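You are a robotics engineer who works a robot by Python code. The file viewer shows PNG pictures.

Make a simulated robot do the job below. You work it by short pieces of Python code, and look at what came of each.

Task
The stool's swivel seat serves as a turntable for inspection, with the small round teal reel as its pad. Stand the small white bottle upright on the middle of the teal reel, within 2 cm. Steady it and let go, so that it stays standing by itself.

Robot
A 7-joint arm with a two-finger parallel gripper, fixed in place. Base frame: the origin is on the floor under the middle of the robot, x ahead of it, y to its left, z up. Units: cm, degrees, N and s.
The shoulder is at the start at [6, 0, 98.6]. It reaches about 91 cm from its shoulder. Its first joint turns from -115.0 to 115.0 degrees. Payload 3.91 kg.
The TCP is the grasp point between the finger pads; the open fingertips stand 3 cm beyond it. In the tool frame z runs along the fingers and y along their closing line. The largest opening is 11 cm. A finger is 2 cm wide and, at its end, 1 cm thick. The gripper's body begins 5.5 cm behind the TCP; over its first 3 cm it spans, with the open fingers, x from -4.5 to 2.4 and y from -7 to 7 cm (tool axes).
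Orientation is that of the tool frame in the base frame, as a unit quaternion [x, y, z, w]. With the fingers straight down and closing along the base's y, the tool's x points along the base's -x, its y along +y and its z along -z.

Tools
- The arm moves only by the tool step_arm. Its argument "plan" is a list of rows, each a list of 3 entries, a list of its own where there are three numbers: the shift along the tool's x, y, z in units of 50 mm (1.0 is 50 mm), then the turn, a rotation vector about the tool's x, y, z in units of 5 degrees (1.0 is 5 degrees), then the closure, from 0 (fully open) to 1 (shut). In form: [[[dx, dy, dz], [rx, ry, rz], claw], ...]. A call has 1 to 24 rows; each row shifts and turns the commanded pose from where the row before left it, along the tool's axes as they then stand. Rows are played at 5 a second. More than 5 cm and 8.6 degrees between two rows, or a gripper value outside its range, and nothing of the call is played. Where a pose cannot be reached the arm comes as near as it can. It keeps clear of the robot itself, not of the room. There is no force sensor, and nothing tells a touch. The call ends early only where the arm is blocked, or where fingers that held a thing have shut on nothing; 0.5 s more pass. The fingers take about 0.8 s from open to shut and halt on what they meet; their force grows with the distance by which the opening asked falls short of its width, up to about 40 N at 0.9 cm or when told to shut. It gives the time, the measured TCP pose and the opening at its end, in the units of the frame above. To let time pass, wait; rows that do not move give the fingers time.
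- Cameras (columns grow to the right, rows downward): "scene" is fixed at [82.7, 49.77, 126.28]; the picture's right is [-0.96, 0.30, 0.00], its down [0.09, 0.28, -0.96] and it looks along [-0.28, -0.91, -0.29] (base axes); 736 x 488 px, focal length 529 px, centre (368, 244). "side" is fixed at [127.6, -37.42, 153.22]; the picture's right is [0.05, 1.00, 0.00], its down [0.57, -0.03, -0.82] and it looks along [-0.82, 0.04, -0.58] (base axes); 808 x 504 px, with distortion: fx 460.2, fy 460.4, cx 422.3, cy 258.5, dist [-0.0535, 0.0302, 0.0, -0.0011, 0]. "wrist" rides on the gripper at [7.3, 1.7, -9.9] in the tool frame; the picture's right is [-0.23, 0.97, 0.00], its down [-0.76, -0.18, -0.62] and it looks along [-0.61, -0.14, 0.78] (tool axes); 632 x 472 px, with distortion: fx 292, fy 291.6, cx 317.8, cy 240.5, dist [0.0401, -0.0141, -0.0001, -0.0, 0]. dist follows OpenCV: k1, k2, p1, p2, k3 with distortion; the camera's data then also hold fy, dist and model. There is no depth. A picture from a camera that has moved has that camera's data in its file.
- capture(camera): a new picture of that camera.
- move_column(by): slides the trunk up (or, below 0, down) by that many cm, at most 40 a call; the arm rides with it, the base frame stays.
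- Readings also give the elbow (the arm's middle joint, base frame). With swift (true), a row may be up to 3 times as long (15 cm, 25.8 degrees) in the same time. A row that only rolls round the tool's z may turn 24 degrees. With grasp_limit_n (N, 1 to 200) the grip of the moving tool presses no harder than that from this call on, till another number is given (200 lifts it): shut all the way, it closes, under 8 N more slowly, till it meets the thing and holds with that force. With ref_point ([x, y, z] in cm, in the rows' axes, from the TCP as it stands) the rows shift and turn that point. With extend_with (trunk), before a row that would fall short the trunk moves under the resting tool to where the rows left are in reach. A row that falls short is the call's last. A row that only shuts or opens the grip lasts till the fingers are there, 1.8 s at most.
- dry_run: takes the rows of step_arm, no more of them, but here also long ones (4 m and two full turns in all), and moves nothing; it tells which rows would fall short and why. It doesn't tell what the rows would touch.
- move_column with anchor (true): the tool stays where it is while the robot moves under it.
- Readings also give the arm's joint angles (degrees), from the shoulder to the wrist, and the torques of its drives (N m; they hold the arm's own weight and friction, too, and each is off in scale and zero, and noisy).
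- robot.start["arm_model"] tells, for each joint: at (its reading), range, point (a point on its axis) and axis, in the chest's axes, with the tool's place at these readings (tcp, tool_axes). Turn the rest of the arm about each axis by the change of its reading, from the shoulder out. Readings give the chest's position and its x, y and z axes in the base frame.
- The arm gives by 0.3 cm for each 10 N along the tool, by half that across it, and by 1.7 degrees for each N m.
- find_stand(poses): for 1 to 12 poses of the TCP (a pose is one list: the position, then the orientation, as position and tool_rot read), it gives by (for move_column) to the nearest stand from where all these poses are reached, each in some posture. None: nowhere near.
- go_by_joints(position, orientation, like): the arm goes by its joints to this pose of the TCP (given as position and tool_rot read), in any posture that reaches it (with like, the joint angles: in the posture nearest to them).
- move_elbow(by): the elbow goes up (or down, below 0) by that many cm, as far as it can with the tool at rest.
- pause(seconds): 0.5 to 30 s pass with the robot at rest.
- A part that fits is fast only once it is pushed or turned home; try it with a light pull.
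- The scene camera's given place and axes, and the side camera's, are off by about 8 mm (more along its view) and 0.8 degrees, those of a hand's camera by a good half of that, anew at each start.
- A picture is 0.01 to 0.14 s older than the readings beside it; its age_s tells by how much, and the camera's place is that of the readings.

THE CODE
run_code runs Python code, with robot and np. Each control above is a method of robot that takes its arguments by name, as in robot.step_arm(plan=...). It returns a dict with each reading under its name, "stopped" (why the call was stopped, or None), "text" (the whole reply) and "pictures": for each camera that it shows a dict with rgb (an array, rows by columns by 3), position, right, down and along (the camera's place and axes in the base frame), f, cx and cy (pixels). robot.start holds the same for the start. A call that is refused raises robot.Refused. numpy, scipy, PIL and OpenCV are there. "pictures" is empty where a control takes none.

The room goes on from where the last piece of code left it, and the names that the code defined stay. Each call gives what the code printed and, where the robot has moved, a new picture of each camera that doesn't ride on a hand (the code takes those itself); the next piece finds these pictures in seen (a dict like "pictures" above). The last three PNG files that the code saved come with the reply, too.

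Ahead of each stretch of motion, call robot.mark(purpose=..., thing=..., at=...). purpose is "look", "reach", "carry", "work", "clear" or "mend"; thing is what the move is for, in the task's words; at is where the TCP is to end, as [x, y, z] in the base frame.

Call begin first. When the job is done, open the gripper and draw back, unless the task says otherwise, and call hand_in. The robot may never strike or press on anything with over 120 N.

Request:
begin()

```text
The code runs in /workdir/runs/start0.
clock: 0.0
position: [44.06, -16.38, 130.94]
tool_rot: [0.0, 1.0, -0.001, 0.003]
width: 10.99
joint angles: [23.1, 16.8, -0.2, 47.8, 0.0, 115.2, -23.2]
joint torques: [0.31, -9.5, 0.21, -8.62, 0.0, 0.06, -0.05]
elbow: [19.43, -6.0, 134.74]
trunk travel left (down, up): [-57.1, 41.9]
chest position: [0.03, -0.07, 98.68]
chest axes: [[1.0, 0.0, -0.0002], [0.0, 1.0, 0.0], [0.0002, 0.0, 1.0]]
at 0 s; pictures: scene, side
```

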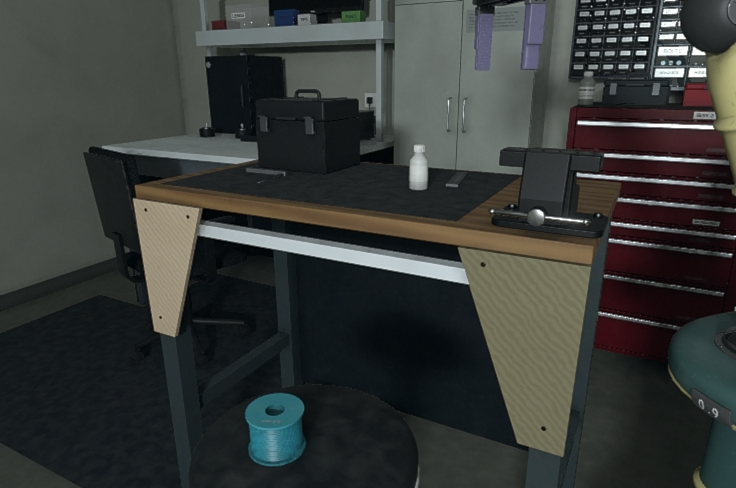

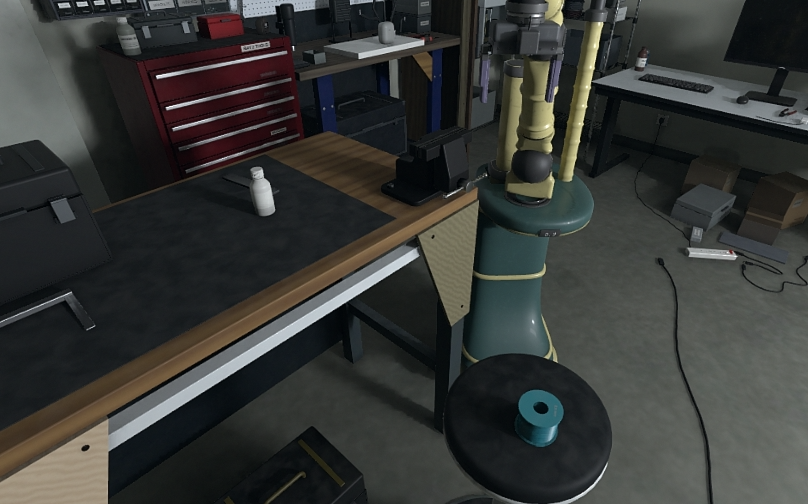

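```python
import cv2, json
from PIL import Image
s=robot.start
print({k:v for k,v in s.items() if k not in('pictures',)})
for k,p in s['pictures'].items():
    print(k,{a:b for a,b in p.items() if a!='rgb'})
w=robot.capture(camera='wrist')
print(w['text'])
for k,p in w['pictures'].items():
    print(k,{a:b for a,b in p.items() if a!='rgb'})
    Image.fromarray(p['rgb']).save('wrist.png')
def crop(rgb,x0,y0,x1,y1,sc,name=None):
    im=Image.fromarray(rgb).crop((x0,y0,x1,y1)).resize(((x1-x0)*sc,(y1-y0)*sc),Image.BICUBIC)
    if name: im.save(name)
    return im
def hcat(ims,name):
    W=sum(i.width for i in ims);H=max(i.height for i in ims)
    o=Image.new('RGB',(W,H));x=0
    for i in ims: o.paste(i,(x,0));x+=i.width
    o.save(name)
sc=s['pictures']['scene']['rgb'];sd=s['pictures']['side']['rgb']
hcat([crop(sc,390,135,450,200,10),crop(sd,232,158,292,223,10)],'b.png')
hcat([crop(sc,235,382,320,472,7),crop(sd,500,375,585,465,7)],'r.png')
```

```text
{'stopped': None, 'text': 'clock: 0.0\nposition: [44.06, -16.38, 130.94]\ntool_rot: [0.0, 1.0, -0.001, 0.003]\nwidth: 10.99\njoint angles: [23.1, 16.8, -0.2, 47.8, 0.0, 115.2, -23.2]\njoint torques: [0.31, -9.5, 0.21, -8.62, 0.0, 0.06, -0.05]\nelbow: [19.43, -6.0, 134.74]\ntrunk travel left (down, up): [-57.1, 41.9]\nchest position: [0.03, -0.07, 98.68]\nchest axes: [[1.0, 0.0, -0.0002], [0.0, 1.0, 0.0], [0.0002, 0.0, 1.0]]', 'clock': 0.0, 'position': [44.06, -16.38, 130.94], 'tool_rot': [0.0, 1.0, -0.001, 0.003], 'width': 10.99, 'joint angles': [23.1, 16.8, -0.2, 47.8, 0.0, 115.2, -23.2], 'joint torques': [0.31, -9.5, 0.21, -8.62, 0.0, 0.06, -0.05], 'elbow': [19.43, -6.0, 134.74], 'trunk travel left (down, up)': [-57.1, 41.9], 'chest position': [0.03, -0.07, 98.68], 'chest axes': [[1.0, 0.0, -0.0002], [0.0, 1.0, 0.0], [0.0002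, 0.0, 1.0]], 'arm_model': {'at': [23.11, 16.82, -0.16, 47.76, 0.0, 115.16, -23.24], 'range': [[-112.0, 112.0], [-18.0, 155.0], [-147.0, 147.0], [2.0, 147.0], [-164.0, 164.0], [-115.0, 115.0], [-172.0, 172.0]], 'point': [[5.99, 0.0, -9.98], [5.98, 0.0, 0.02], [9.09, -1.32, 11.18], [19.62, -5.83, 36.13], [26.41, -8.75, 43.79], [43.99, -16.3, 52.89], [44.02, -16.32, 45.89]], 'axis': [[0.0002, 0.0, -1.0], [0.3926, 0.9197, 0.0001], [0.266, -0.1136, 0.9572], [0.395, 0.9187, -0.0007], [0.8298, -0.3565, 0.4293], [0.3951, 0.9187, -0.0008], [0.0039, -0.0025, -1.0]], 'slides': [False, False, False, False, False, False, False], 'tcp': [44.07, -16.35, 32.39], 'tool_axes': [[-1.0, 0.0006, -0.0039], [0.0006, 1.0, -0.0025], [0.0039, -0.0025, -1.0]]}}
scene {'position': array([ 82.7 ,  49.77, 126.28]), 'right': array([-0.9553,  0.2956,  0.    ]), 'down': array([ 0.0862,  0.2785, -0.9566]), 'along': array([-0.2827, -0.9138, -0.2915]), 'f': 529.0, 'cx': 368.0, 'cy': 244.0, 'age_s': 0.099}
wrist {'position': array([ 36.76, -14.68, 140.86]), 'right': array([ 0.2282,  0.9736, -0.0024]), 'down': array([ 0.7588, -0.1763,  0.6271]), 'along': array([ 0.6101, -0.1448, -0.779 ]), 'f': 292.0, 'cx': 317.8, 'cy': 240.5, 'fy': 291.6, 'dist': array([ 0.0401, -0.0141, -0.0001, -0.    ,  0.    ]), 'model': 'radial', 'age_s': 0.021}
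side {'position': array([127.6 , -37.42, 153.22]), 'right': array([0.0523, 0.9986, 0.    ]), 'down': array([ 0.5743, -0.0301, -0.8181]), 'along': array([-0.8169,  0.0428, -0.5751]), 'f': 460.2, 'cx': 422.3, 'cy': 258.5, 'fy': 460.4, 'dist': array([-0.0535,  0.0302,  0.    , -0.0011,  0.    ]), 'model': 'radial', 'age_s': 0.046}
taken
wrist {'position': array([ 36.76, -14.68, 140.86]), 'right': array([ 0.2282,  0.9736, -0.0024]), 'down': array([ 0.7588, -0.1763,  0.6271]), 'along': array([ 0.6101, -0.1448, -0.779 ]), 'f': 292.0, 'cx': 317.8, 'cy': 240.5, 'fy': 291.6, 'dist': array([ 0.0401, -0.0141, -0.0001, -0.    ,  0.    ]), 'model': 'radial', 'age_s': 0.021}
at 0 s; pictures: wrist.png, b.png, r.png
```

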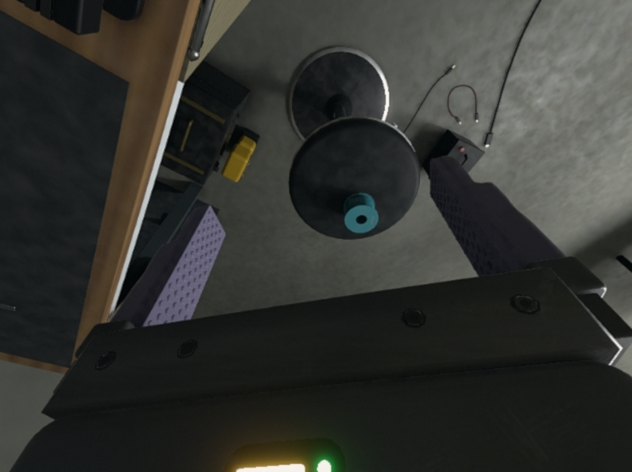

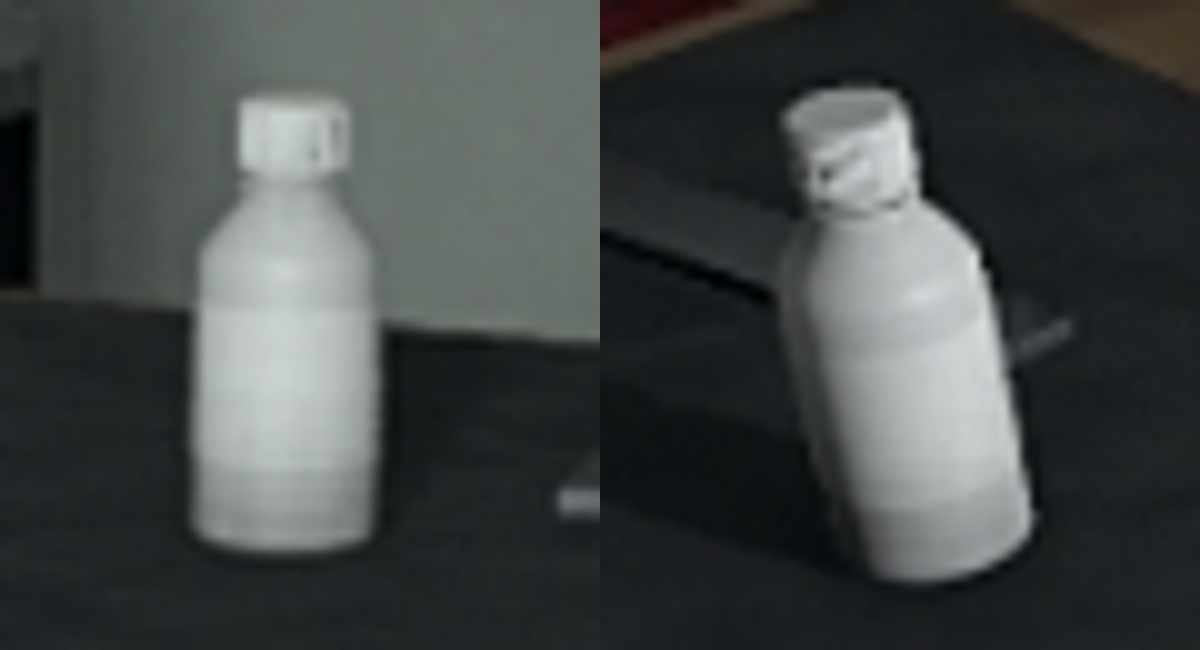

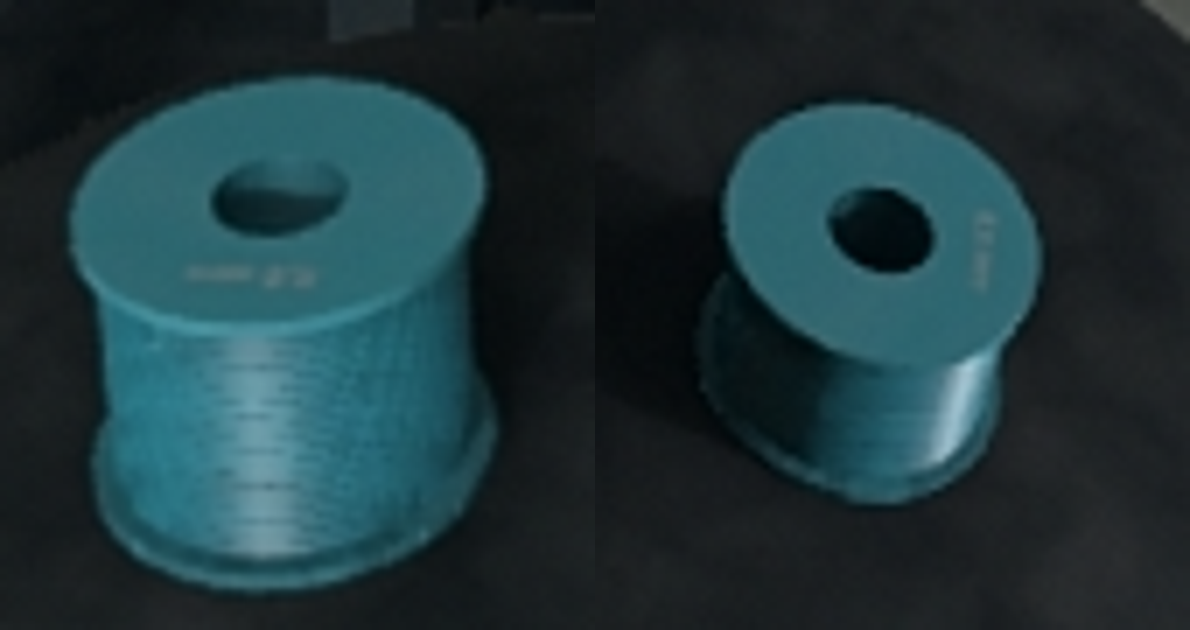

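```python
from scipy.spatial.transform import Rotation as Rot
from scipy.optimize import least_squares
def Km(p): return np.array([[p['f'],0,p['cx']],[0,p.get('fy',p['f']),p['cy']],[0,0,1.]])
def Dm(p): return np.array(p.get('dist',np.zeros(5)),float)
def Rm(p):
    R=np.array([p['right'],p['down'],p['along']],float)
    u,_,vt=np.linalg.svd(R); return u@vt
def ray(p,uv):
    n=cv2.undistortPoints(np.array([[uv]],float),Km(p),Dm(p))[0,0]
    d=Rm(p).T@np.array([n[0],n[1],1]); return np.array(p['position'],float),d/np.linalg.norm(d)
def proj(p,X):
    X=np.atleast_2d(np.array(X,float)); c=(X-p['position'])@Rm(p).T
    return cv2.projectPoints(c,np.zeros(3),np.zeros(3),Km(p),Dm(p))[0][:,0]
def tri(obs):
    A=np.zeros((3,3));b=np.zeros(3);rs=[]
    for p,uv in obs:
        o,d=ray(p,uv);M=np.eye(3)-np.outer(d,d);A+=M;b+=M@o;rs.append((o,M))
    X=np.linalg.solve(A,b)
    return X,[round(float(np.linalg.norm(M@(X-o))),2) for o,M in rs]
def onz(p,uv,z):
    o,d=ray(p,uv);return o+d*(z-o[2])/d[2]
S=s['pictures']['scene'];D=s['pictures']['side'];W0=w['pictures']['wrist']
np.set_printoptions(precision=2,suppress=True)
print('cap top',tri([(S,(390+29.4-.5,135+9.8-.5)),(D,(232+24.3-.5,158+11.0-.5))]))
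print('bottom',tri([(S,(390+28.4-.5,135+53-.5)),(D,(232+34.2-.5,158+53.5-.5))]))
print('reel',tri([(S,(235+280/7-.5,382+198/7-.5)),(D,(500+(881-595)/7-.5,375+229/7-.5))]))
print('reel3',tri([(S,(235+280/7-.5,382+198/7-.5)),(D,(500+(881-595)/7-.5,375+229/7-.5)),(W0,(361.3,219))]))
for c in (S,D):
    print(proj(c,[[44.06,-16.38+6,127.94],[44.06,-16.38-6,127.94]]))
hcat([crop(sc,460,0,560,90,6),crop(sd,470,20,570,110,6)],'g.png')
crop(W0['rgb'],280,100,440,250,6,'w2.png')
hcat([crop(sc,380,120,630,270,3),crop(sd,240,110,490,260,3)],'v.png')
```

```text
cap top (array([ 33.35, -68.7 , 112.18]), [0.06, 0.06])
bottom (array([ 33.39, -68.54, 101.72]), [0.11, 0.11])
reel (array([ 76.56, -13.35,  83.72]), [0.13, 0.13])
reel3 (array([ 76.83, -13.52,  83.99]), [0.45, 0.13, 0.45])
[[522.75  68.75]
 [475.97  70.76]]
[[545.11 105.78]
 [480.59 106.37]]
at 0 s; pictures: g.png, w2.png, v.png
```

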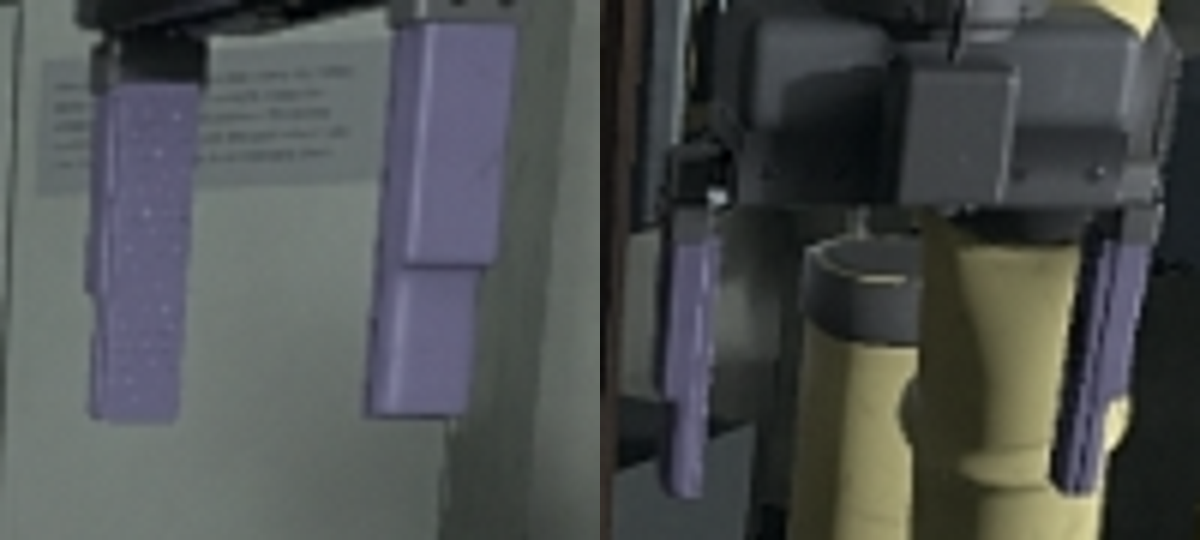

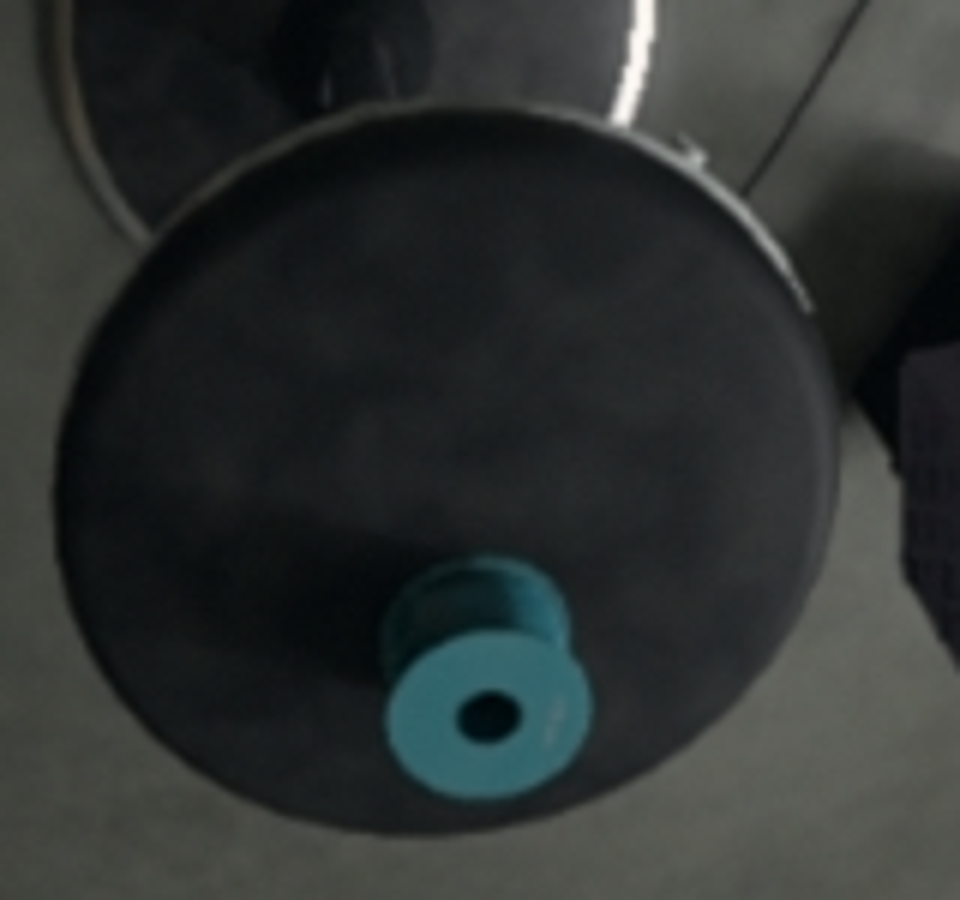

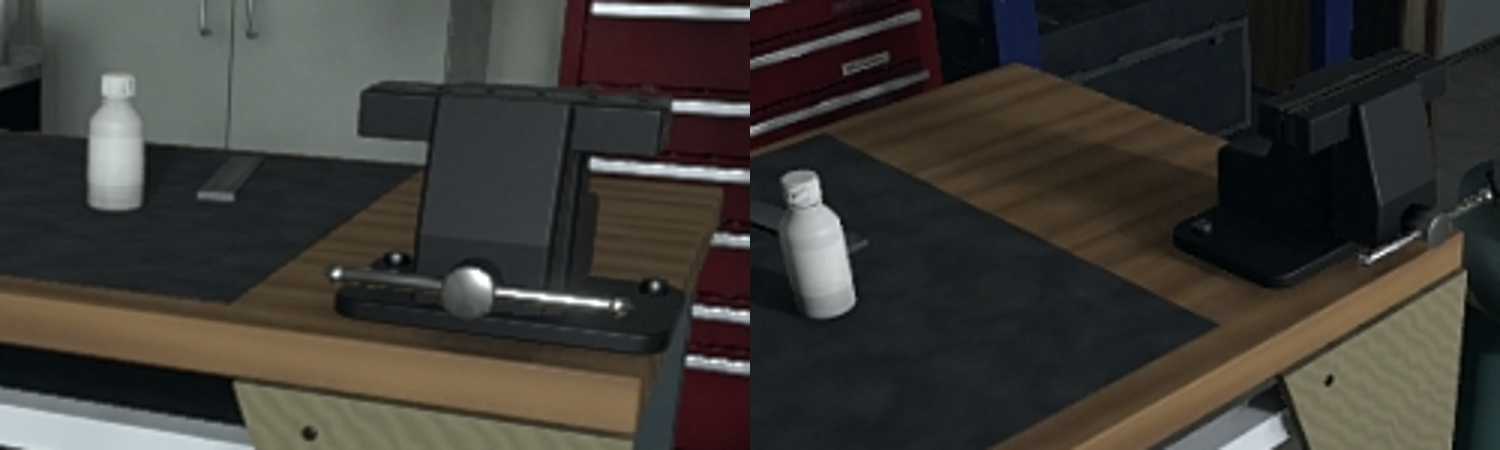

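```python
def sp(x,y): return (380+x/3-.5,120+y/3-.5)
def dp(x,y): return (240+(x-750)/3-.5,110+y/3-.5)
pairs={'mat corner':(sp(232,302),dp(1219,324)),'mat far':(sp(420,170),dp(828,134)),'handle L':(sp(335,273),dp(1366,259)),'handle R':(sp(624,306),dp(1487,194)),
'bolt':(sp(395,259),dp(1203,226)),'jaw L front top':(sp(360,93),dp(1312,117)),'jaw R front top':(sp(663,104),dp(1446,66)),'bench corner':(sp(642,378),dp(1463,233)),'screw':(sp(309,433),dp(1329,380)),'bench far':(sp(722,188),dp(1015,63))}
for k,(a,b) in pairs.items(): print(k,tri([(S,a),(D,b)]))
for uv in [(258,168),(326,173),(360,165),(135,186)]: print(uv,onz(S,uv,101.7))
def pose(yaw,pitch):
    y=np.radians(yaw);t=np.radians(pitch)
    r=np.array([np.cos(y),np.sin(y),0]);up=np.array([0,0,1.])
    z=r*np.sin(t)-up*np.cos(t);x=-r*np.cos(t)-up*np.sin(t)
    return Rot.from_matrix(np.c_[x,np.cross(z,x),z])
for pt in (0,20,30,40,45):
    print(pt,robot.find_stand(poses=[[33.4,-68.6,107.5]+list(pose(-68,pt).as_quat()),[76.6,-13.4,89.5]+list(pose(-11,pt).as_quat()),[33.4,-68.6,117.5]+list(pose(-68,pt).as_quat())])['text'])
Image.fromarray(sd).resize((1616,1008),Image.BICUBIC).save('sd.png')
Image.fromarray(sc).resize((1472,976),Image.BICUBIC).save('sc.png')
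```

```text
mat corner (array([ 37.59, -38.66, 101.27]), [0.05, 0.05])
mat far (array([  0.05, -76.12, 101.81]), [0.13, 0.13])
handle L (array([ 36.75, -27.66, 105.76]), [0.24, 0.24])
handle R (array([ 25.93, -16.84, 105.72]), [0.28, 0.28])
bolt (array([ 25.14, -39.84, 103.13]), [0.22, 0.22])
jaw L front top (array([ 33.59, -31.54, 115.45]), [0.39, 0.39])
jaw R front top (array([ 22.3 , -20.22, 115.42]), [0.01, 0.01])
bench corner (array([ 23.19, -18.06, 101.06]), [0.15, 0.15])
screw (array([ 36.3 , -30.23,  95.16]), [0.1, 0.1])
bench far (array([-19.69, -60.48, 101.64]), [0.04, 0.04])
(258, 168) [  67.31 -112.19  101.7 ]
(326, 173) [ 49.78 -97.09 101.7 ]
(360, 165) [  36.21 -108.94  101.7 ]
(135, 186) [ 99.64 -91.75 101.7 ]
0 by: None
20 by: None
30 by: 20.0
40 by: 20.0
45 by: 20.0
at 0 s; pictures: scene, side, sd.png, sc.png
```

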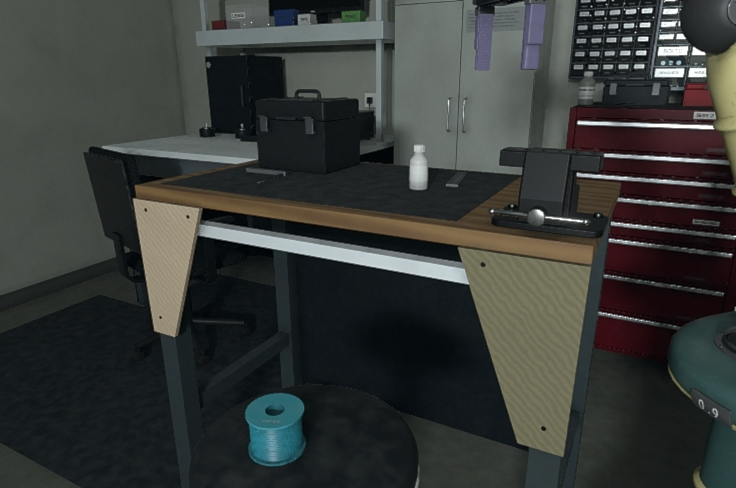

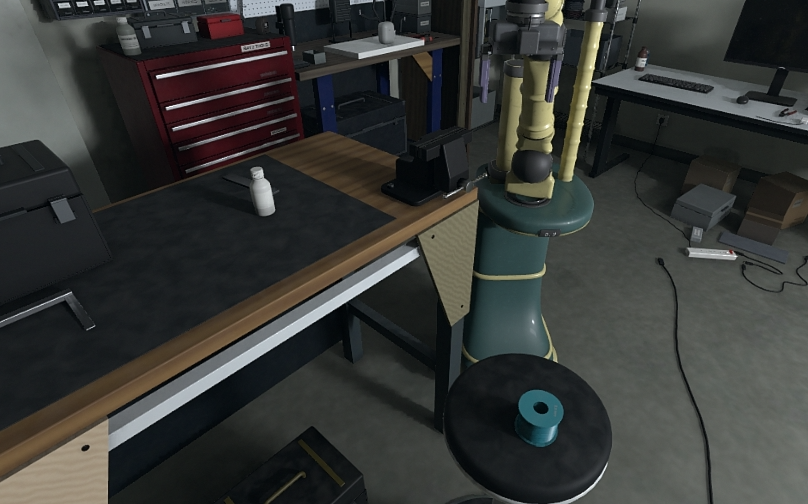

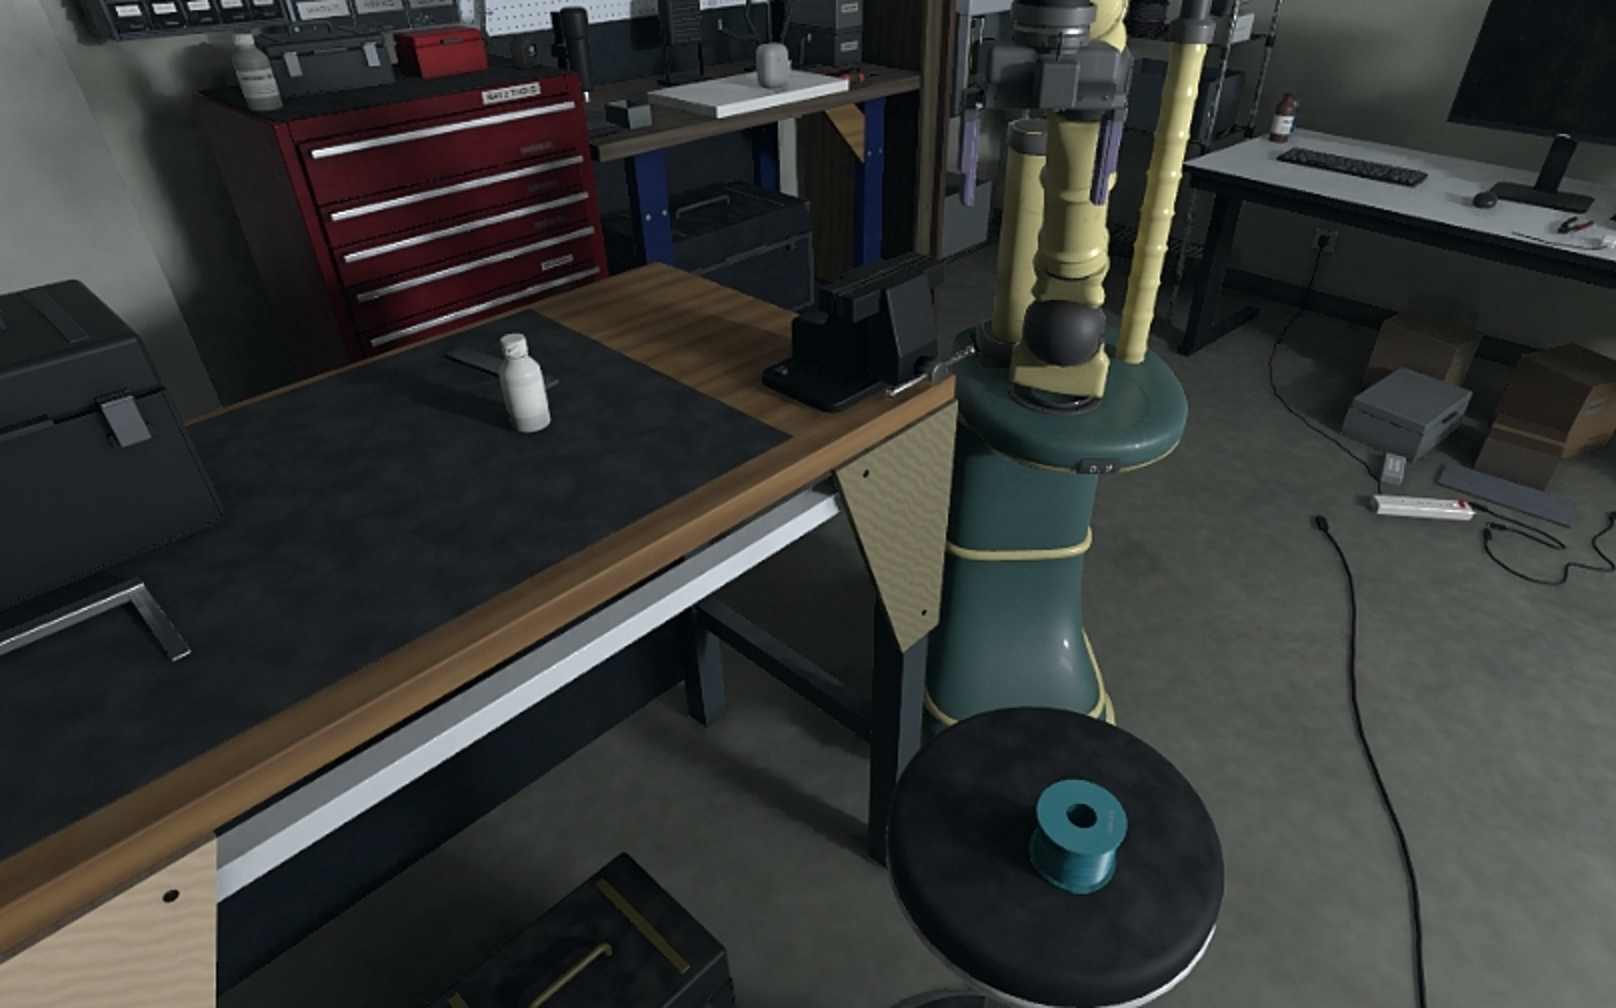

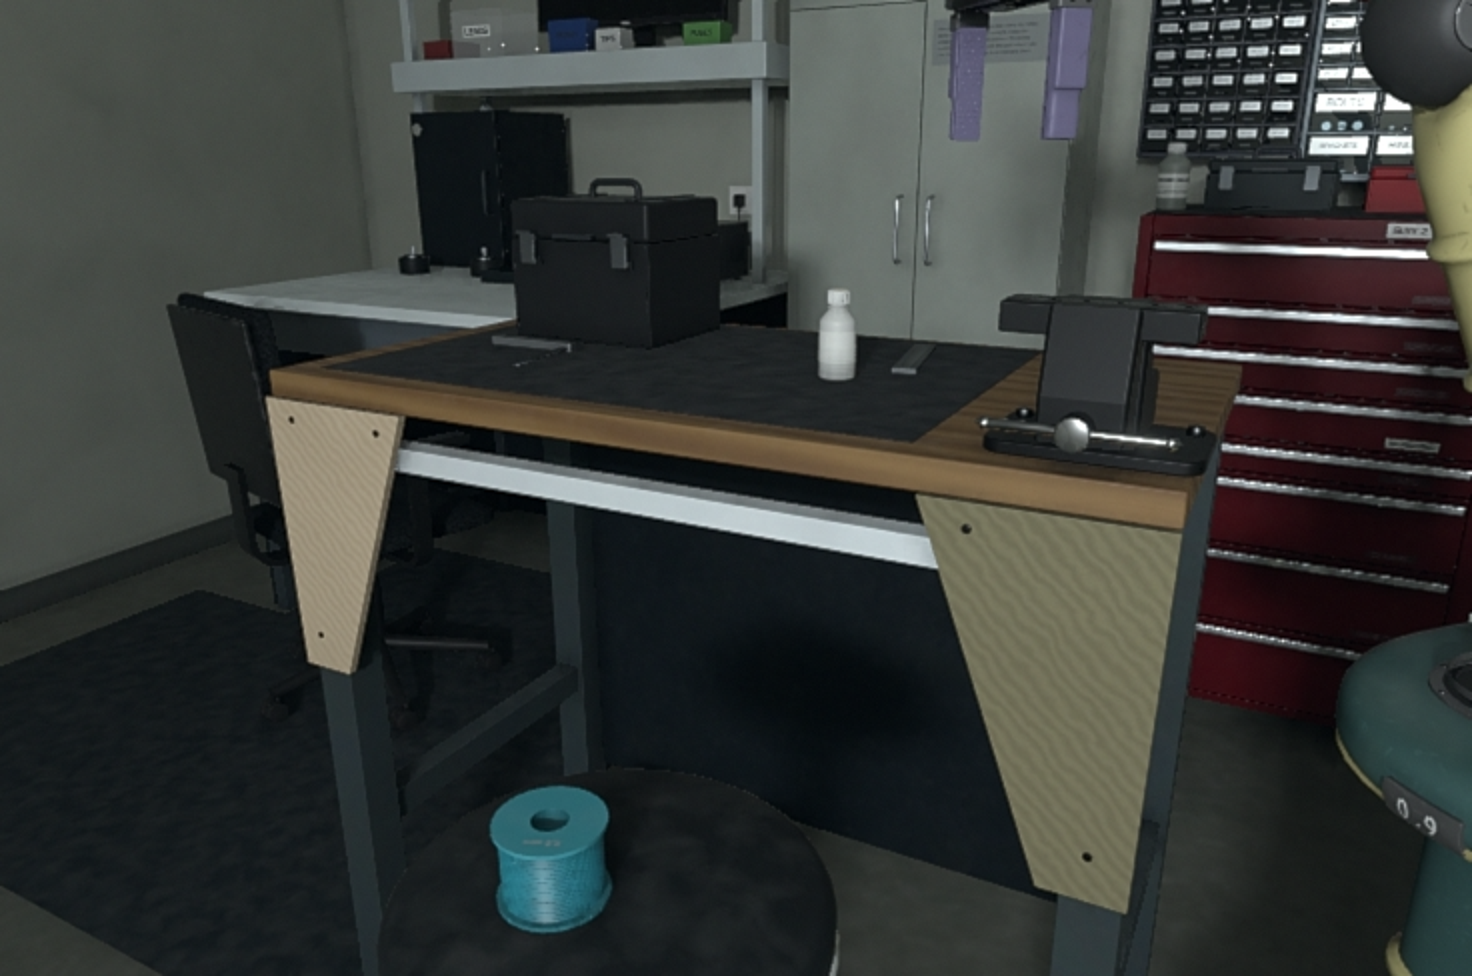

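```python
print('display',tri([(S,(708,406)),(D,(549,233))]))
for uv in [(593,203),(585,222),(565,232),(530,233),(505,225),(490,215),(480,200)]: print(uv,onz(D,uv,85))
for uv in [(668,362),(675,335),(700,318),(680,388)]: print(uv,onz(S,uv,85))
AM=s['arm_model']
def fk(q,chest):
    pts=np.array(AM['point']+[AM['tcp']],float);ax=np.array(AM['axis'],float);T=np.array(AM['tool_axes']).T
    for i in range(7):
        R=Rot.from_rotvec(ax[i]/np.linalg.norm(ax[i])*np.radians(q[i]-AM['at'][i])).as_matrix()
        pts[i+1:]=(pts[i+1:]-pts[i])@R.T+pts[i];ax[i+1:]=ax[i+1:]@R.T;T=R@T
    return pts+chest,Rot.from_matrix(T)
def ik(p,R,chest,q0):
    def f(q):
        P,T=fk(q,chest);return np.r_[P[-1]-p,np.degrees((T*R.inv()).as_rotvec()),0.01*q[2]]
    rg=np.array(AM['range']);r=least_squares(f,np.clip(q0,rg[:,0]+.1,rg[:,1]-.1),bounds=(rg[:,0],rg[:,1]));return r.x,r.cost
for dz in (15,20):
  ch=np.array([0,0,98.68+dz])
  for pt in (35,40,45):
    for p,y in (([33.4,-68.6,107.5],-68),([76.6,-13.4,89.5],-11)):
        q,c=ik(np.array(p),pose(y,pt),ch,[-y,50,0,50,0,40,0]);P,_=fk(q,ch);print(dz,pt,q,round(c,3),P[3],P[5])
# sizes
def dist(c,X): return (np.array(X)-c['position'])@Rm(c)[2]
print('bottle dia',18.3*dist(S,[33.4,-68.6,105])/529,'cap',11*dist(S,[33.4,-68.6,111])/529)
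for uv in [(235+72/7,382+228/7),(235+487/7,382+175/7),(235+211/7,382+205/7),(235+349/7,382+188/7)]: print(onz(S,uv,83.72))
```

```text
display (array([20.12,  3.97, 84.64]), [0.31, 0.31])
(593, 203) [ 3.22 22.84 85.  ]
(585, 222) [14.63 16.25 85.  ]
(565, 232) [19.81  8.61 85.  ]
(530, 233) [19.84 -1.47 85.  ]
(505, 225) [15.18 -7.65 85.  ]
(490, 215) [  9.22 -10.98  85.  ]
(480, 200) [ -0.38 -12.49  85.  ]
(668, 362) [16.86 -6.16 85.  ]
(675, 335) [  8.27 -13.08  85.  ]
(700, 318) [ -1.76 -17.13  85.  ]
(680, 388) [21.17  0.13 85.  ]
15 35 [68.26 51.27 -0.   65.71  0.3  28.02 -0.48] 0.0 [ 18.08 -30.33 135.08] [ 28.99 -57.7  124.29]
15 35 [10.69 64.38  0.   74.09 -1.56  6.54  1.8 ] 0.0 [ 42.    -6.8  127.12] [ 65.06 -11.16 106.29]
15 40 [68.26 49.67 -0.   71.24  0.49 19.09 -0.68] 0.0 [ 17.85 -29.77 135.99] [ 28.46 -56.38 123.2 ]
15 40 [10.69 63.91 -0.   78.04  6.02 -1.96 -5.78] 0.0 [ 41.89  -6.78 127.42] [ 63.66 -10.89 105.2 ]
15 45 [68.27 48.57 -0.   76.04  1.01 10.39 -1.2 ] 0.0 [ 17.69 -29.36 136.6 ] [ 27.97 -55.16 122.  ]
15 45 [ 10.68  63.87  -0.    81.36   1.3  -10.23  -1.05] 0.0 [ 41.89  -6.77 127.45] [ 62.37 -10.64 104.  ]
20 35 [68.26 54.8  -0.   68.03  0.37 22.16 -0.56] 0.0 [ 18.55 -31.5  138.03] [ 28.99 -57.7  124.29]
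20 35 [10.69 70.15  0.   71.42 -2.98  3.43  3.22] 0.0 [ 43.15  -7.02 128.37] [ 65.06 -11.16 106.29]
20 40 [68.26 53.51 -0.   73.13  0.7  13.35 -0.89] 0.0 [ 18.38 -31.09 138.79] [ 28.46 -56.38 123.2 ]
20 40 [10.69 69.84 -0.   75.18  2.34 -5.02 -2.1 ] 0.0 [ 43.09  -7.   128.57] [ 63.66 -10.89 105.2 ]
20 45 [68.27 52.7   0.   77.54  2.2   4.76 -2.4 ] 0.0 [ 18.27 -30.82 139.26] [ 27.97 -55.16 122.  ]
20 45 [ 10.68  69.95  -0.    78.27   1.01 -13.22  -0.76] 0.0 [ 43.11  -7.   128.5 ] [ 62.37 -10.64 104.  ]
bottle dia 4.438769463629535 cap 2.6317419692603616
[ 80.33 -13.55  83.72]
[ 72.42 -12.91  83.72]
[ 77.7  -13.51  83.72]
[ 75.07 -13.28  83.72]
at 0 s; pictures: none, as the robot has not moved
```

```python
def cur(r): return np.array(r['position'],float),Rot.from_quat(r['tool_rot'])
def rows_from(p0,R0,poses,claws):
    rows=[];p,R=p0,R0
    if np.isscalar(claws): claws=[claws]*len(poses)
    for (p1,R1),c in zip(poses,claws):
        rows.append([[float(v) for v in R.inv().apply(p1-p)/5],[float(v) for v in np.degrees((R.inv()*R1).as_rotvec())/5],float(c)]);p,R=p1,R1
    return rows
def ease(n): 
    t=np.arange(1,n+1)/n;return t*t*(3-2*t)
def line(p0,R0,p1,R1,n):
    rv=(R1*R0.inv()).as_rotvec()
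    return [(p0+(p1-p0)*u,Rot.from_rotvec(rv*u)*R0) for u in ease(n)]
def chk(rows): print('max step',max(np.linalg.norm(r[0]) for r in rows)*5,max(np.linalg.norm(r[1]) for r in rows)*5)
PITCH=32
Rg=pose(-68.2,PITCH);G=np.array([33.4,-68.6,108.0]);pre=G-13*Rg.apply([0,0,1])
print(pre)
robot.mark(purpose='reach',thing='small white bottle',at=[float(v) for v in G])
r=robot.move_column(by=15,anchor=True);print(r['text'])
p0,R0=cur(r)
poses=[(p0+(pre-p0)*u+np.array([0,0,2.0*np.sin(np.pi*u)]),pose(-68.2*u,PITCH*u)) for u in ease(18)]
rows=rows_from(p0,R0,poses,0);chk(rows)
d=robot.dry_run(plan=rows);print(d['text'])
```

```text
[ 30.84 -62.2  119.02]
clock: 2.8
position: [44.09, -16.55, 130.86]
tool_rot: [0.0, 1.0, -0.002, 0.003]
width: 10.99
joint angles: [23.5, 9.4, 0.3, 87.4, -0.1, 83.0, -23.1]
joint torques: [0.41, -8.61, 0.36, -10.87, -0.02, 0.16, -0.04]
elbow: [15.23, -3.65, 151.16]
trunk travel left (down, up): [-72.1, 26.9]
chest position: [-0.06, -0.05, 113.58]
chest axes: [[1.0, 0.0, -0.0001], [0.0, 1.0, 0.0], [0.0001, 0.0, 1.0]]
max step 4.082416939648149 6.251555514321346
every row is in reach
at 3 s; pictures: scene, side
```

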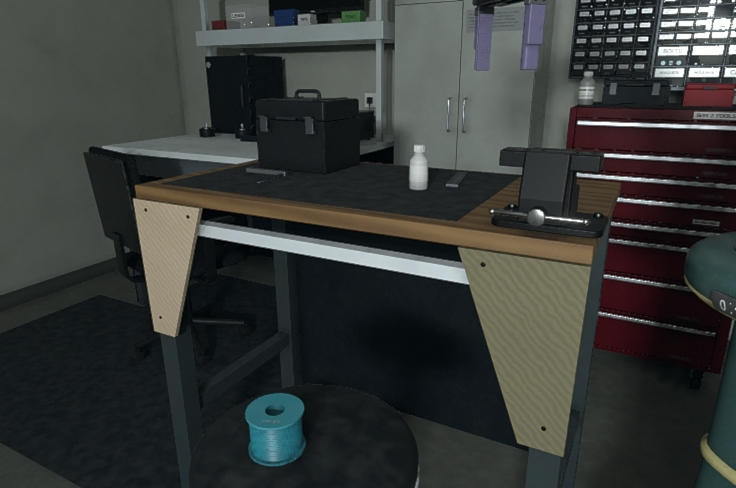

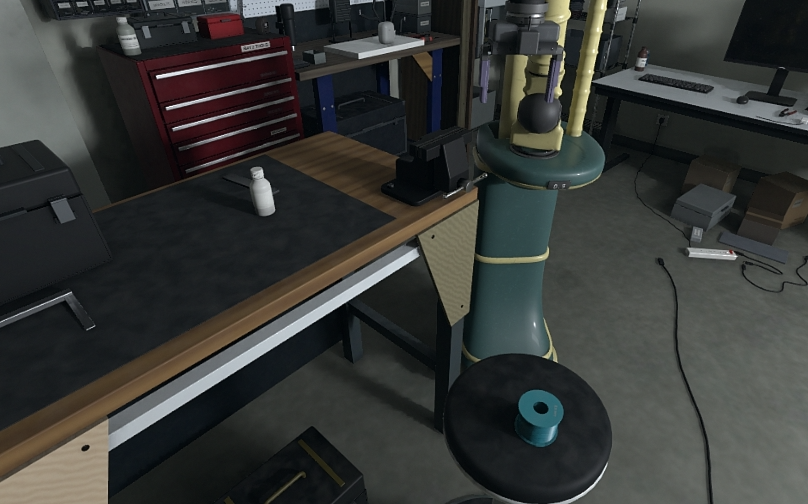

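```python
r1=robot.step_arm(plan=rows);print(r1['text'])
W1=robot.capture(camera='wrist')['pictures']['wrist']
S1=robot.capture(camera='scene')['pictures']['scene'];D1=robot.capture(camera='side')['pictures']['side']
Image.fromarray(W1['rgb']).resize((1264,944),Image.BICUBIC).save('wrist.png')
print(proj(W1,[[33.35,-68.7,112.18],[33.39,-68.54,101.72]]))
hcat([crop(S1['rgb'],370,80,490,200,6),crop(D1['rgb'],215,100,335,220,6)],'g.png')
```

```text
clock: 6.7
position: [30.83, -62.27, 119.06]
tool_rot: [0.537, 0.797, -0.154, 0.228]
width: 10.99
joint angles: [55.9, 36.5, -21.6, 74.2, 21.2, 40.4, -14.4]
joint torques: [0.23, -14.24, -1.05, -10.54, 0.15, -0.43, -0.01]
elbow: [19.54, -21.95, 142.84]
joints allow a turn about the tool's z of: [210.0, -200.0]
trunk travel left (down, up): [-72.1, 26.9]
chest position: [-0.06, -0.07, 113.56]
chest axes: [[1.0, 0.0, -0.0001], [0.0, 1.0, 0.0002], [0.0001, -0.0002, 1.0]]
[[323.14 178.45]
 [308.36  69.48]]
at 7 s; pictures: scene, side, wrist.png, g.png
```

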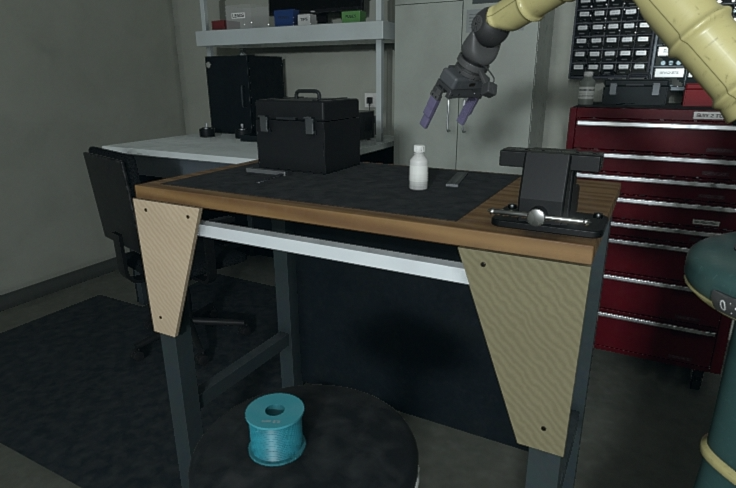

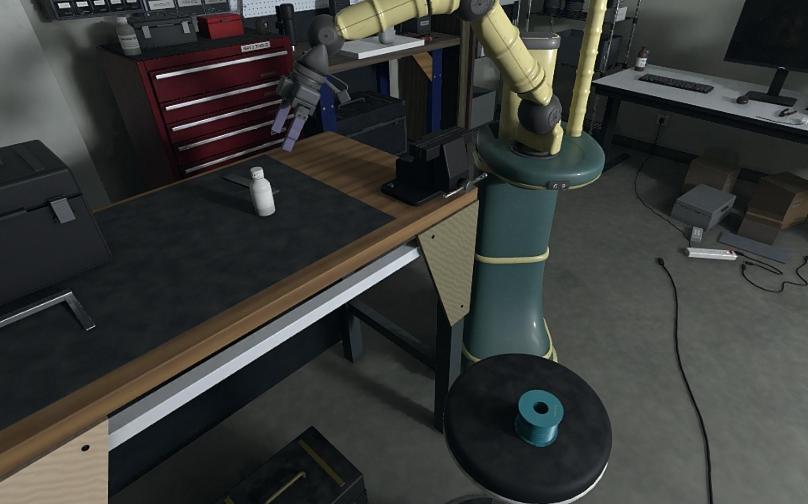

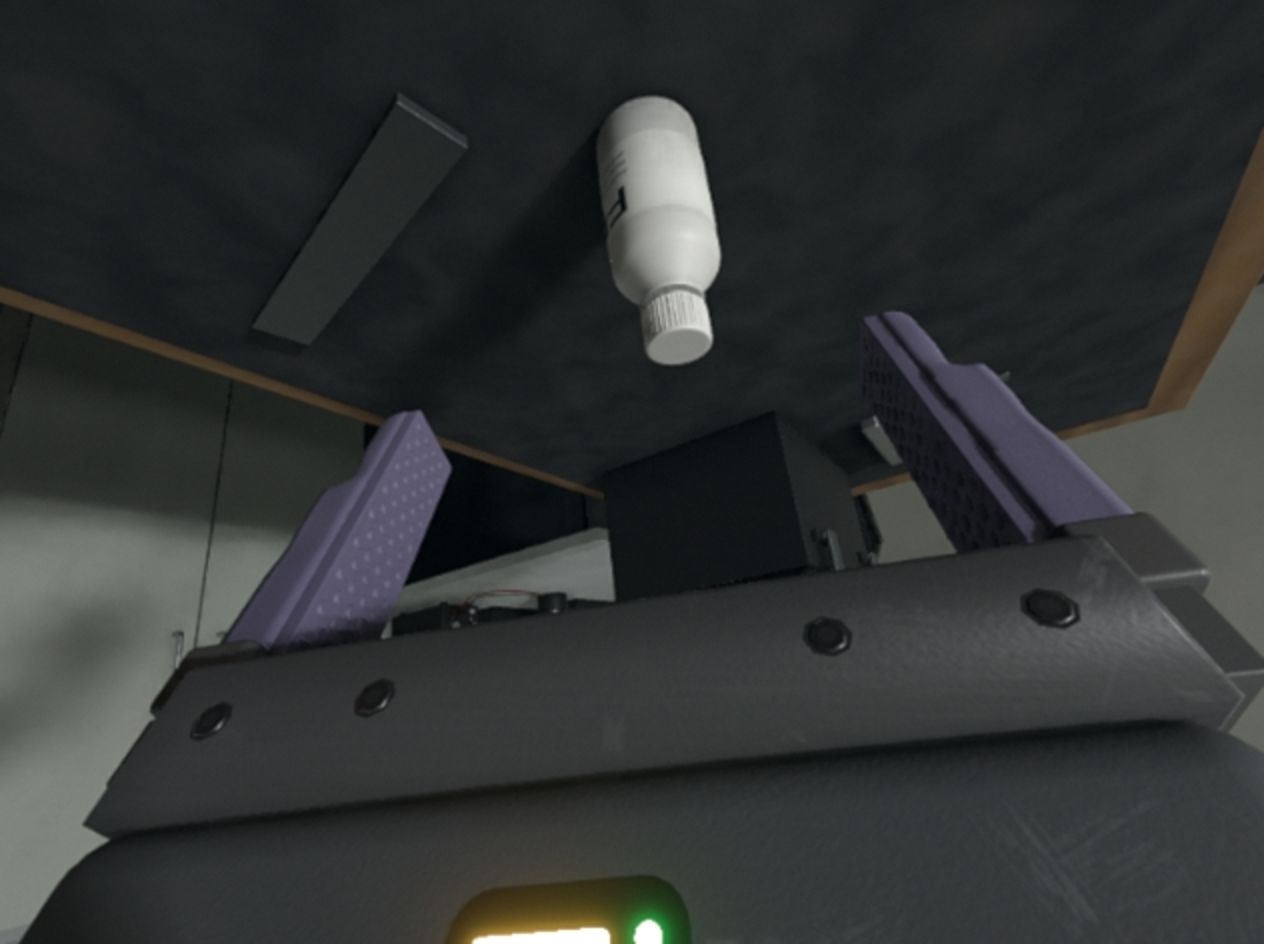

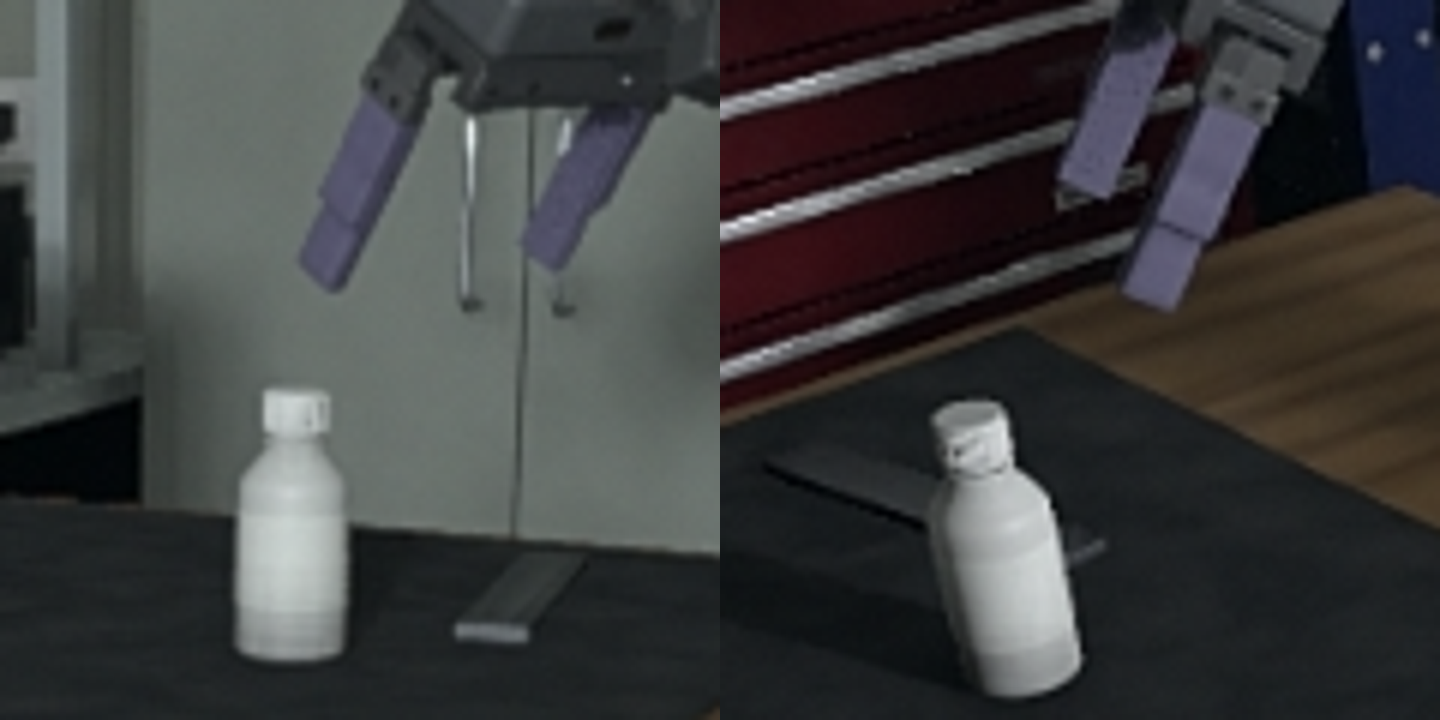

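```python
def corr(p,v):
    q=dict(p);R=Rm(p);q['position']=np.array(p['position'])+R.T@v[:3]
    R2=Rot.from_rotvec(np.radians(v[3:])).as_matrix()@R
    q['right'],q['down'],q['along']=R2;return q
def tp(r,x): 
    p,R=cur(r);return p+R.apply(x)
def z6(x0,y0,x,y,k=6): return (x0+x/k-.5,y0+y/k-.5)
known=[('S',S,tp(s,[0,6,3]),z6(460,0,416,416)),('S',S,tp(s,[0,-6,3]),z6(460,0,135,421)),
('D',D,tp(s,[0,6,3]),z6(470,20,475,493)),('D',D,tp(s,[0,-6,3]),z6(470,20,85,495)),
('S',S,tp(r1,[0,6,3]),z6(370,80,321,277)),('S',S,tp(r1,[0,-6,3]),z6(370,80,540,259)),
('D',D,tp(r1,[0,6.5,3]),z6(215,100,430,302)),('D',D,tp(r1,[0,-5.5,3]),z6(215,100,365,188)),
('W',W1,tp(r1,[1,-5.5,3]),z6(0,0,420,410,2)),('W',W1,tp(r1,[-1,-5.5,3]),z6(0,0,452,467,2)),
('W',W1,tp(r1,[1,5.5,3]),z6(0,0,865,318,2)),('W',W1,tp(r1,[-1,5.5,3]),z6(0,0,863,390,2))]
for k,c,X,uv in known: print(k,np.array(uv)-proj(c,X)[0])
unk={'cap':[('S',S,(418.9,144.3)),('D',D,(255.8,168.5)),('W',W1,z6(0,0,679,346,2))],
'reel':[('S',S,(235+280/7-.5,382+198/7-.5)),('D',D,(500+(881-595)/7-.5,375+229/7-.5)),('W',W0,z6(280,100,490,717))],
'rul1':[('S',S,z6(370,80,455,625)),('D',D,z6(215,100,385,540)),('W',W1,z6(0,0,468,146,2))],
'rul2':[('S',S,z6(370,80,530,627)),('W',W1,z6(0,0,397,102,2))],
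'rul3':[('S',S,z6(370,80,528,553)),('D',D,z6(215,100,42,458)),('W',W1,z6(0,0,252,328,2))],
'mat':[('S',S,pairs['mat corner'][0]),('D',D,pairs['mat corner'][1]),('W',W0,(129,82))],
'hl':[('S',S,pairs['handle L'][0]),('D',D,pairs['handle L'][1]),('W',W0,(193,54))],
}
unk['rul1']=[unk['rul1'][0],unk['rul1'][2]];unk['rul2'].append(('D',D,z6(215,100,385,540)))
for k in ('mat far','bolt','screw','handle R'): unk[k]=[('S',S,pairs[k][0]),('D',D,pairs[k][1])]
def BA(known,unk,verbose=True):
    names=list(unk);X0=[tri([(c,uv) for _,c,uv in unk[n]])[0] for n in names]
    sig=np.array([.5,.5,.8,.5,.5,.5]*2+[.3,.3,.45,.3,.3,.3]);ix={'S':0,'D':6,'W':12}
    def f(v):
        o=[v[:18]/sig]
        for k,c,X,uv in known: o.append((proj(corr(c,v[ix[k]:ix[k]+6]),X)[0]-uv)/(1.5 if k=='W' else .6))
        for i,n in enumerate(names):
            for k,c,uv in unk[n]: o.append((proj(corr(c,v[ix[k]:ix[k]+6]),v[18+3*i:21+3*i])[0]-uv)/(1.0 if k=='W' else .6))
        return np.concatenate(o)
    r=least_squares(f,np.r_[np.zeros(18),np.ravel(X0)],loss='soft_l1')
    cov=np.linalg.inv(r.jac.T@r.jac);sd_=np.sqrt(np.diag(cov))
    P={n:r.x[18+3*i:21+3*i] for i,n in enumerate(names)}
    if verbose:
        print(r.x[:18].reshape(3,6));print(r.fun[18:])
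        for i,n in enumerate(names): print(n,P[n],sd_[18+3*i:21+3*i])
    return {k:r.x[i:i+6] for k,i in ix.items()},P
C,P=BA(known,unk)
print('bottom',tri([(corr(S,C['S']),(390+28.4-.5,135+53-.5)),(corr(D,C['D']),(232+34.2-.5,158+53.5-.5))]))
```

```text
S [ 6.24 -0.01]
S [ 6.16 -1.01]
D [ 3.57 -4.21]
D [ 3.09 -4.34]
S [ 6.42 -3.12]
S [ 6.32 -3.41]
D [ 3.28 -6.06]
D [ 2.81 -6.23]
W [1.71 2.29]
W [1.08 0.41]
W [3.1  3.44]
W [2.39 1.78]
[[-0.16 -0.86 -0.69  0.79  0.62 -0.06]
 [-0.46 -0.12 -0.35  0.73 -0.02  0.34]
 [-0.13 -0.07 -0.02 -0.09 -0.11  0.17]]
[ 0.28  0.05  0.43 -0.03 -0.55 -0.28  0.34 -0.73 -0.27 -0.19 -0.12 -0.37
 -0.72  0.09 -0.26  0.07  0.27 -0.49  0.48  0.7  -0.61 -0.58 -0.34  0.36
  0.2   0.76  0.16 -0.04  0.12  0.37  0.05  0.04 -0.27 -0.01  0.61  0.26
 -0.12 -0.05 -0.05 -0.03 -1.21  0.42 -0.16 -0.3  -0.39 -1.59 14.08  6.86
  0.56 -0.01  0.8   3.86 -1.09  0.17  1.6   0.02 -0.77 -0.33 -0.51 -0.78
  0.17  0.9   0.11 -0.7   0.18 -0.43 -0.02  0.52  0.21 -0.46 -0.01  0.7
 -0.05  0.08 -0.01 -0.13  0.05 -0.11 -0.01  0.2 ]
cap [ 34.7  -69.11 111.29] [0.08 0.13 0.1 ]
reel [ 77.62 -13.63  83.29] [0.22 0.18 0.27]
rul1 [ 27.16 -69.66 101.28] [0.1  0.22 0.21]
rul2 [ 24.7  -68.03 101.29] [0.11 0.17 0.19]
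rul3 [ 13.3  -85.76  99.67] [0.28 0.34 0.27]
mat [ 38.87 -38.97 100.68] [0.15 0.2  0.15]
hl [ 37.76 -28.21 105.18] [0.12 0.11 0.15]
mat far [  1.65 -76.58 100.58] [0.34 0.33 0.24]
bolt [ 26.2  -40.41 102.32] [0.2  0.17 0.16]
screw [ 37.26 -30.74  94.46] [0.19 0.16 0.17]
handle R [ 26.66 -17.43 105.06] [0.18 0.17 0.15]
bottom (array([ 34.82, -68.94, 100.86]), [0.07, 0.07])
at 7 s; pictures: none, as the robot has not moved
```

```python
del unk['rul3']
C,P=BA(known,unk)
def circ(c,r,n=120):
    a=np.linspace(0,2*np.pi,n);return np.array(c)+np.c_[r*np.cos(a),r*np.sin(a),0*a]
def over(c,rgb,curves,x0,y0,x1,y1,k):
    im=np.array(crop(rgb,x0,y0,x1,y1,k))
    for cv in curves:
        uv=(proj(c,cv)+.5-[x0,y0])*k-.5
        cv2.polylines(im,[np.round(uv*16).astype(np.int32)],False,(255,0,0),1,cv2.LINE_AA,4)
    return Image.fromarray(im)
def bottle(top,H=10.55): 
    t=np.array(top);return [circ(t,1.3),circ(t-[0,0,H],2.0),circ(t-[0,0,H-.4],2.2),circ(t-[0,0,3.9],2.2)]
cv_=bottle(P['cap'])
hcat([over(corr(W1,C['W']),W1['rgb'],cv_,280,35,380,195,5),over(corr(S,C['S']),sc,cv_,400,135,440,200,12),over(corr(D,C['D']),sd,cv_,242,158,282,223,12)],'o.png')
```

```text
[[-0.04 -0.78 -0.65  0.74  0.66  0.05]
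 [-0.34 -0.04 -0.28  0.67  0.06  0.37]
 [-0.09 -0.04 -0.01 -0.2   0.03  0.08]]
[ 0.1  -0.1   0.39 -0.12 -0.42 -0.28  0.35 -0.74 -0.11 -0.05  0.12 -0.08
 -0.72  0.14 -0.12  0.19  0.35 -0.33  0.59  0.85 -0.66 -0.76 -0.3   0.23
  0.38  0.98  0.19  0.06  0.18  0.53  0.01  0.01 -0.38  0.01  1.22  0.13
  0.22  0.09  0.1   0.06 -0.96  0.87 -0.13 -0.04  0.04 -1.4  -0.68  0.32
  1.31 -0.07 -0.83 -0.12 -0.29 -0.68  0.12  0.85  0.08 -0.46  0.15 -0.35
 -0.02  0.42  0.2  -0.43 -0.01  0.64 -0.07  0.11 -0.01 -0.17  0.04 -0.08
 -0.01  0.14]
cap [ 34.69 -69.11 111.28] [0.08 0.14 0.11]
reel [ 77.51 -13.61  83.24] [0.22 0.18 0.27]
rul1 [ 27.16 -69.57 101.33] [0.1  0.22 0.2 ]
rul2 [ 24.69 -67.99 101.28] [0.11 0.17 0.21]
mat [ 38.76 -39.01 100.67] [0.15 0.19 0.15]
hl [ 37.69 -28.23 105.19] [0.12 0.11 0.15]
mat far [  1.69 -76.62 100.66] [0.34 0.32 0.23]
bolt [ 26.18 -40.43 102.35] [0.2  0.17 0.16]
screw [ 37.21 -30.76  94.48] [0.19 0.16 0.16]
handle R [ 26.61 -17.46 105.09] [0.18 0.16 0.14]
at 7 s; pictures: o.png
```

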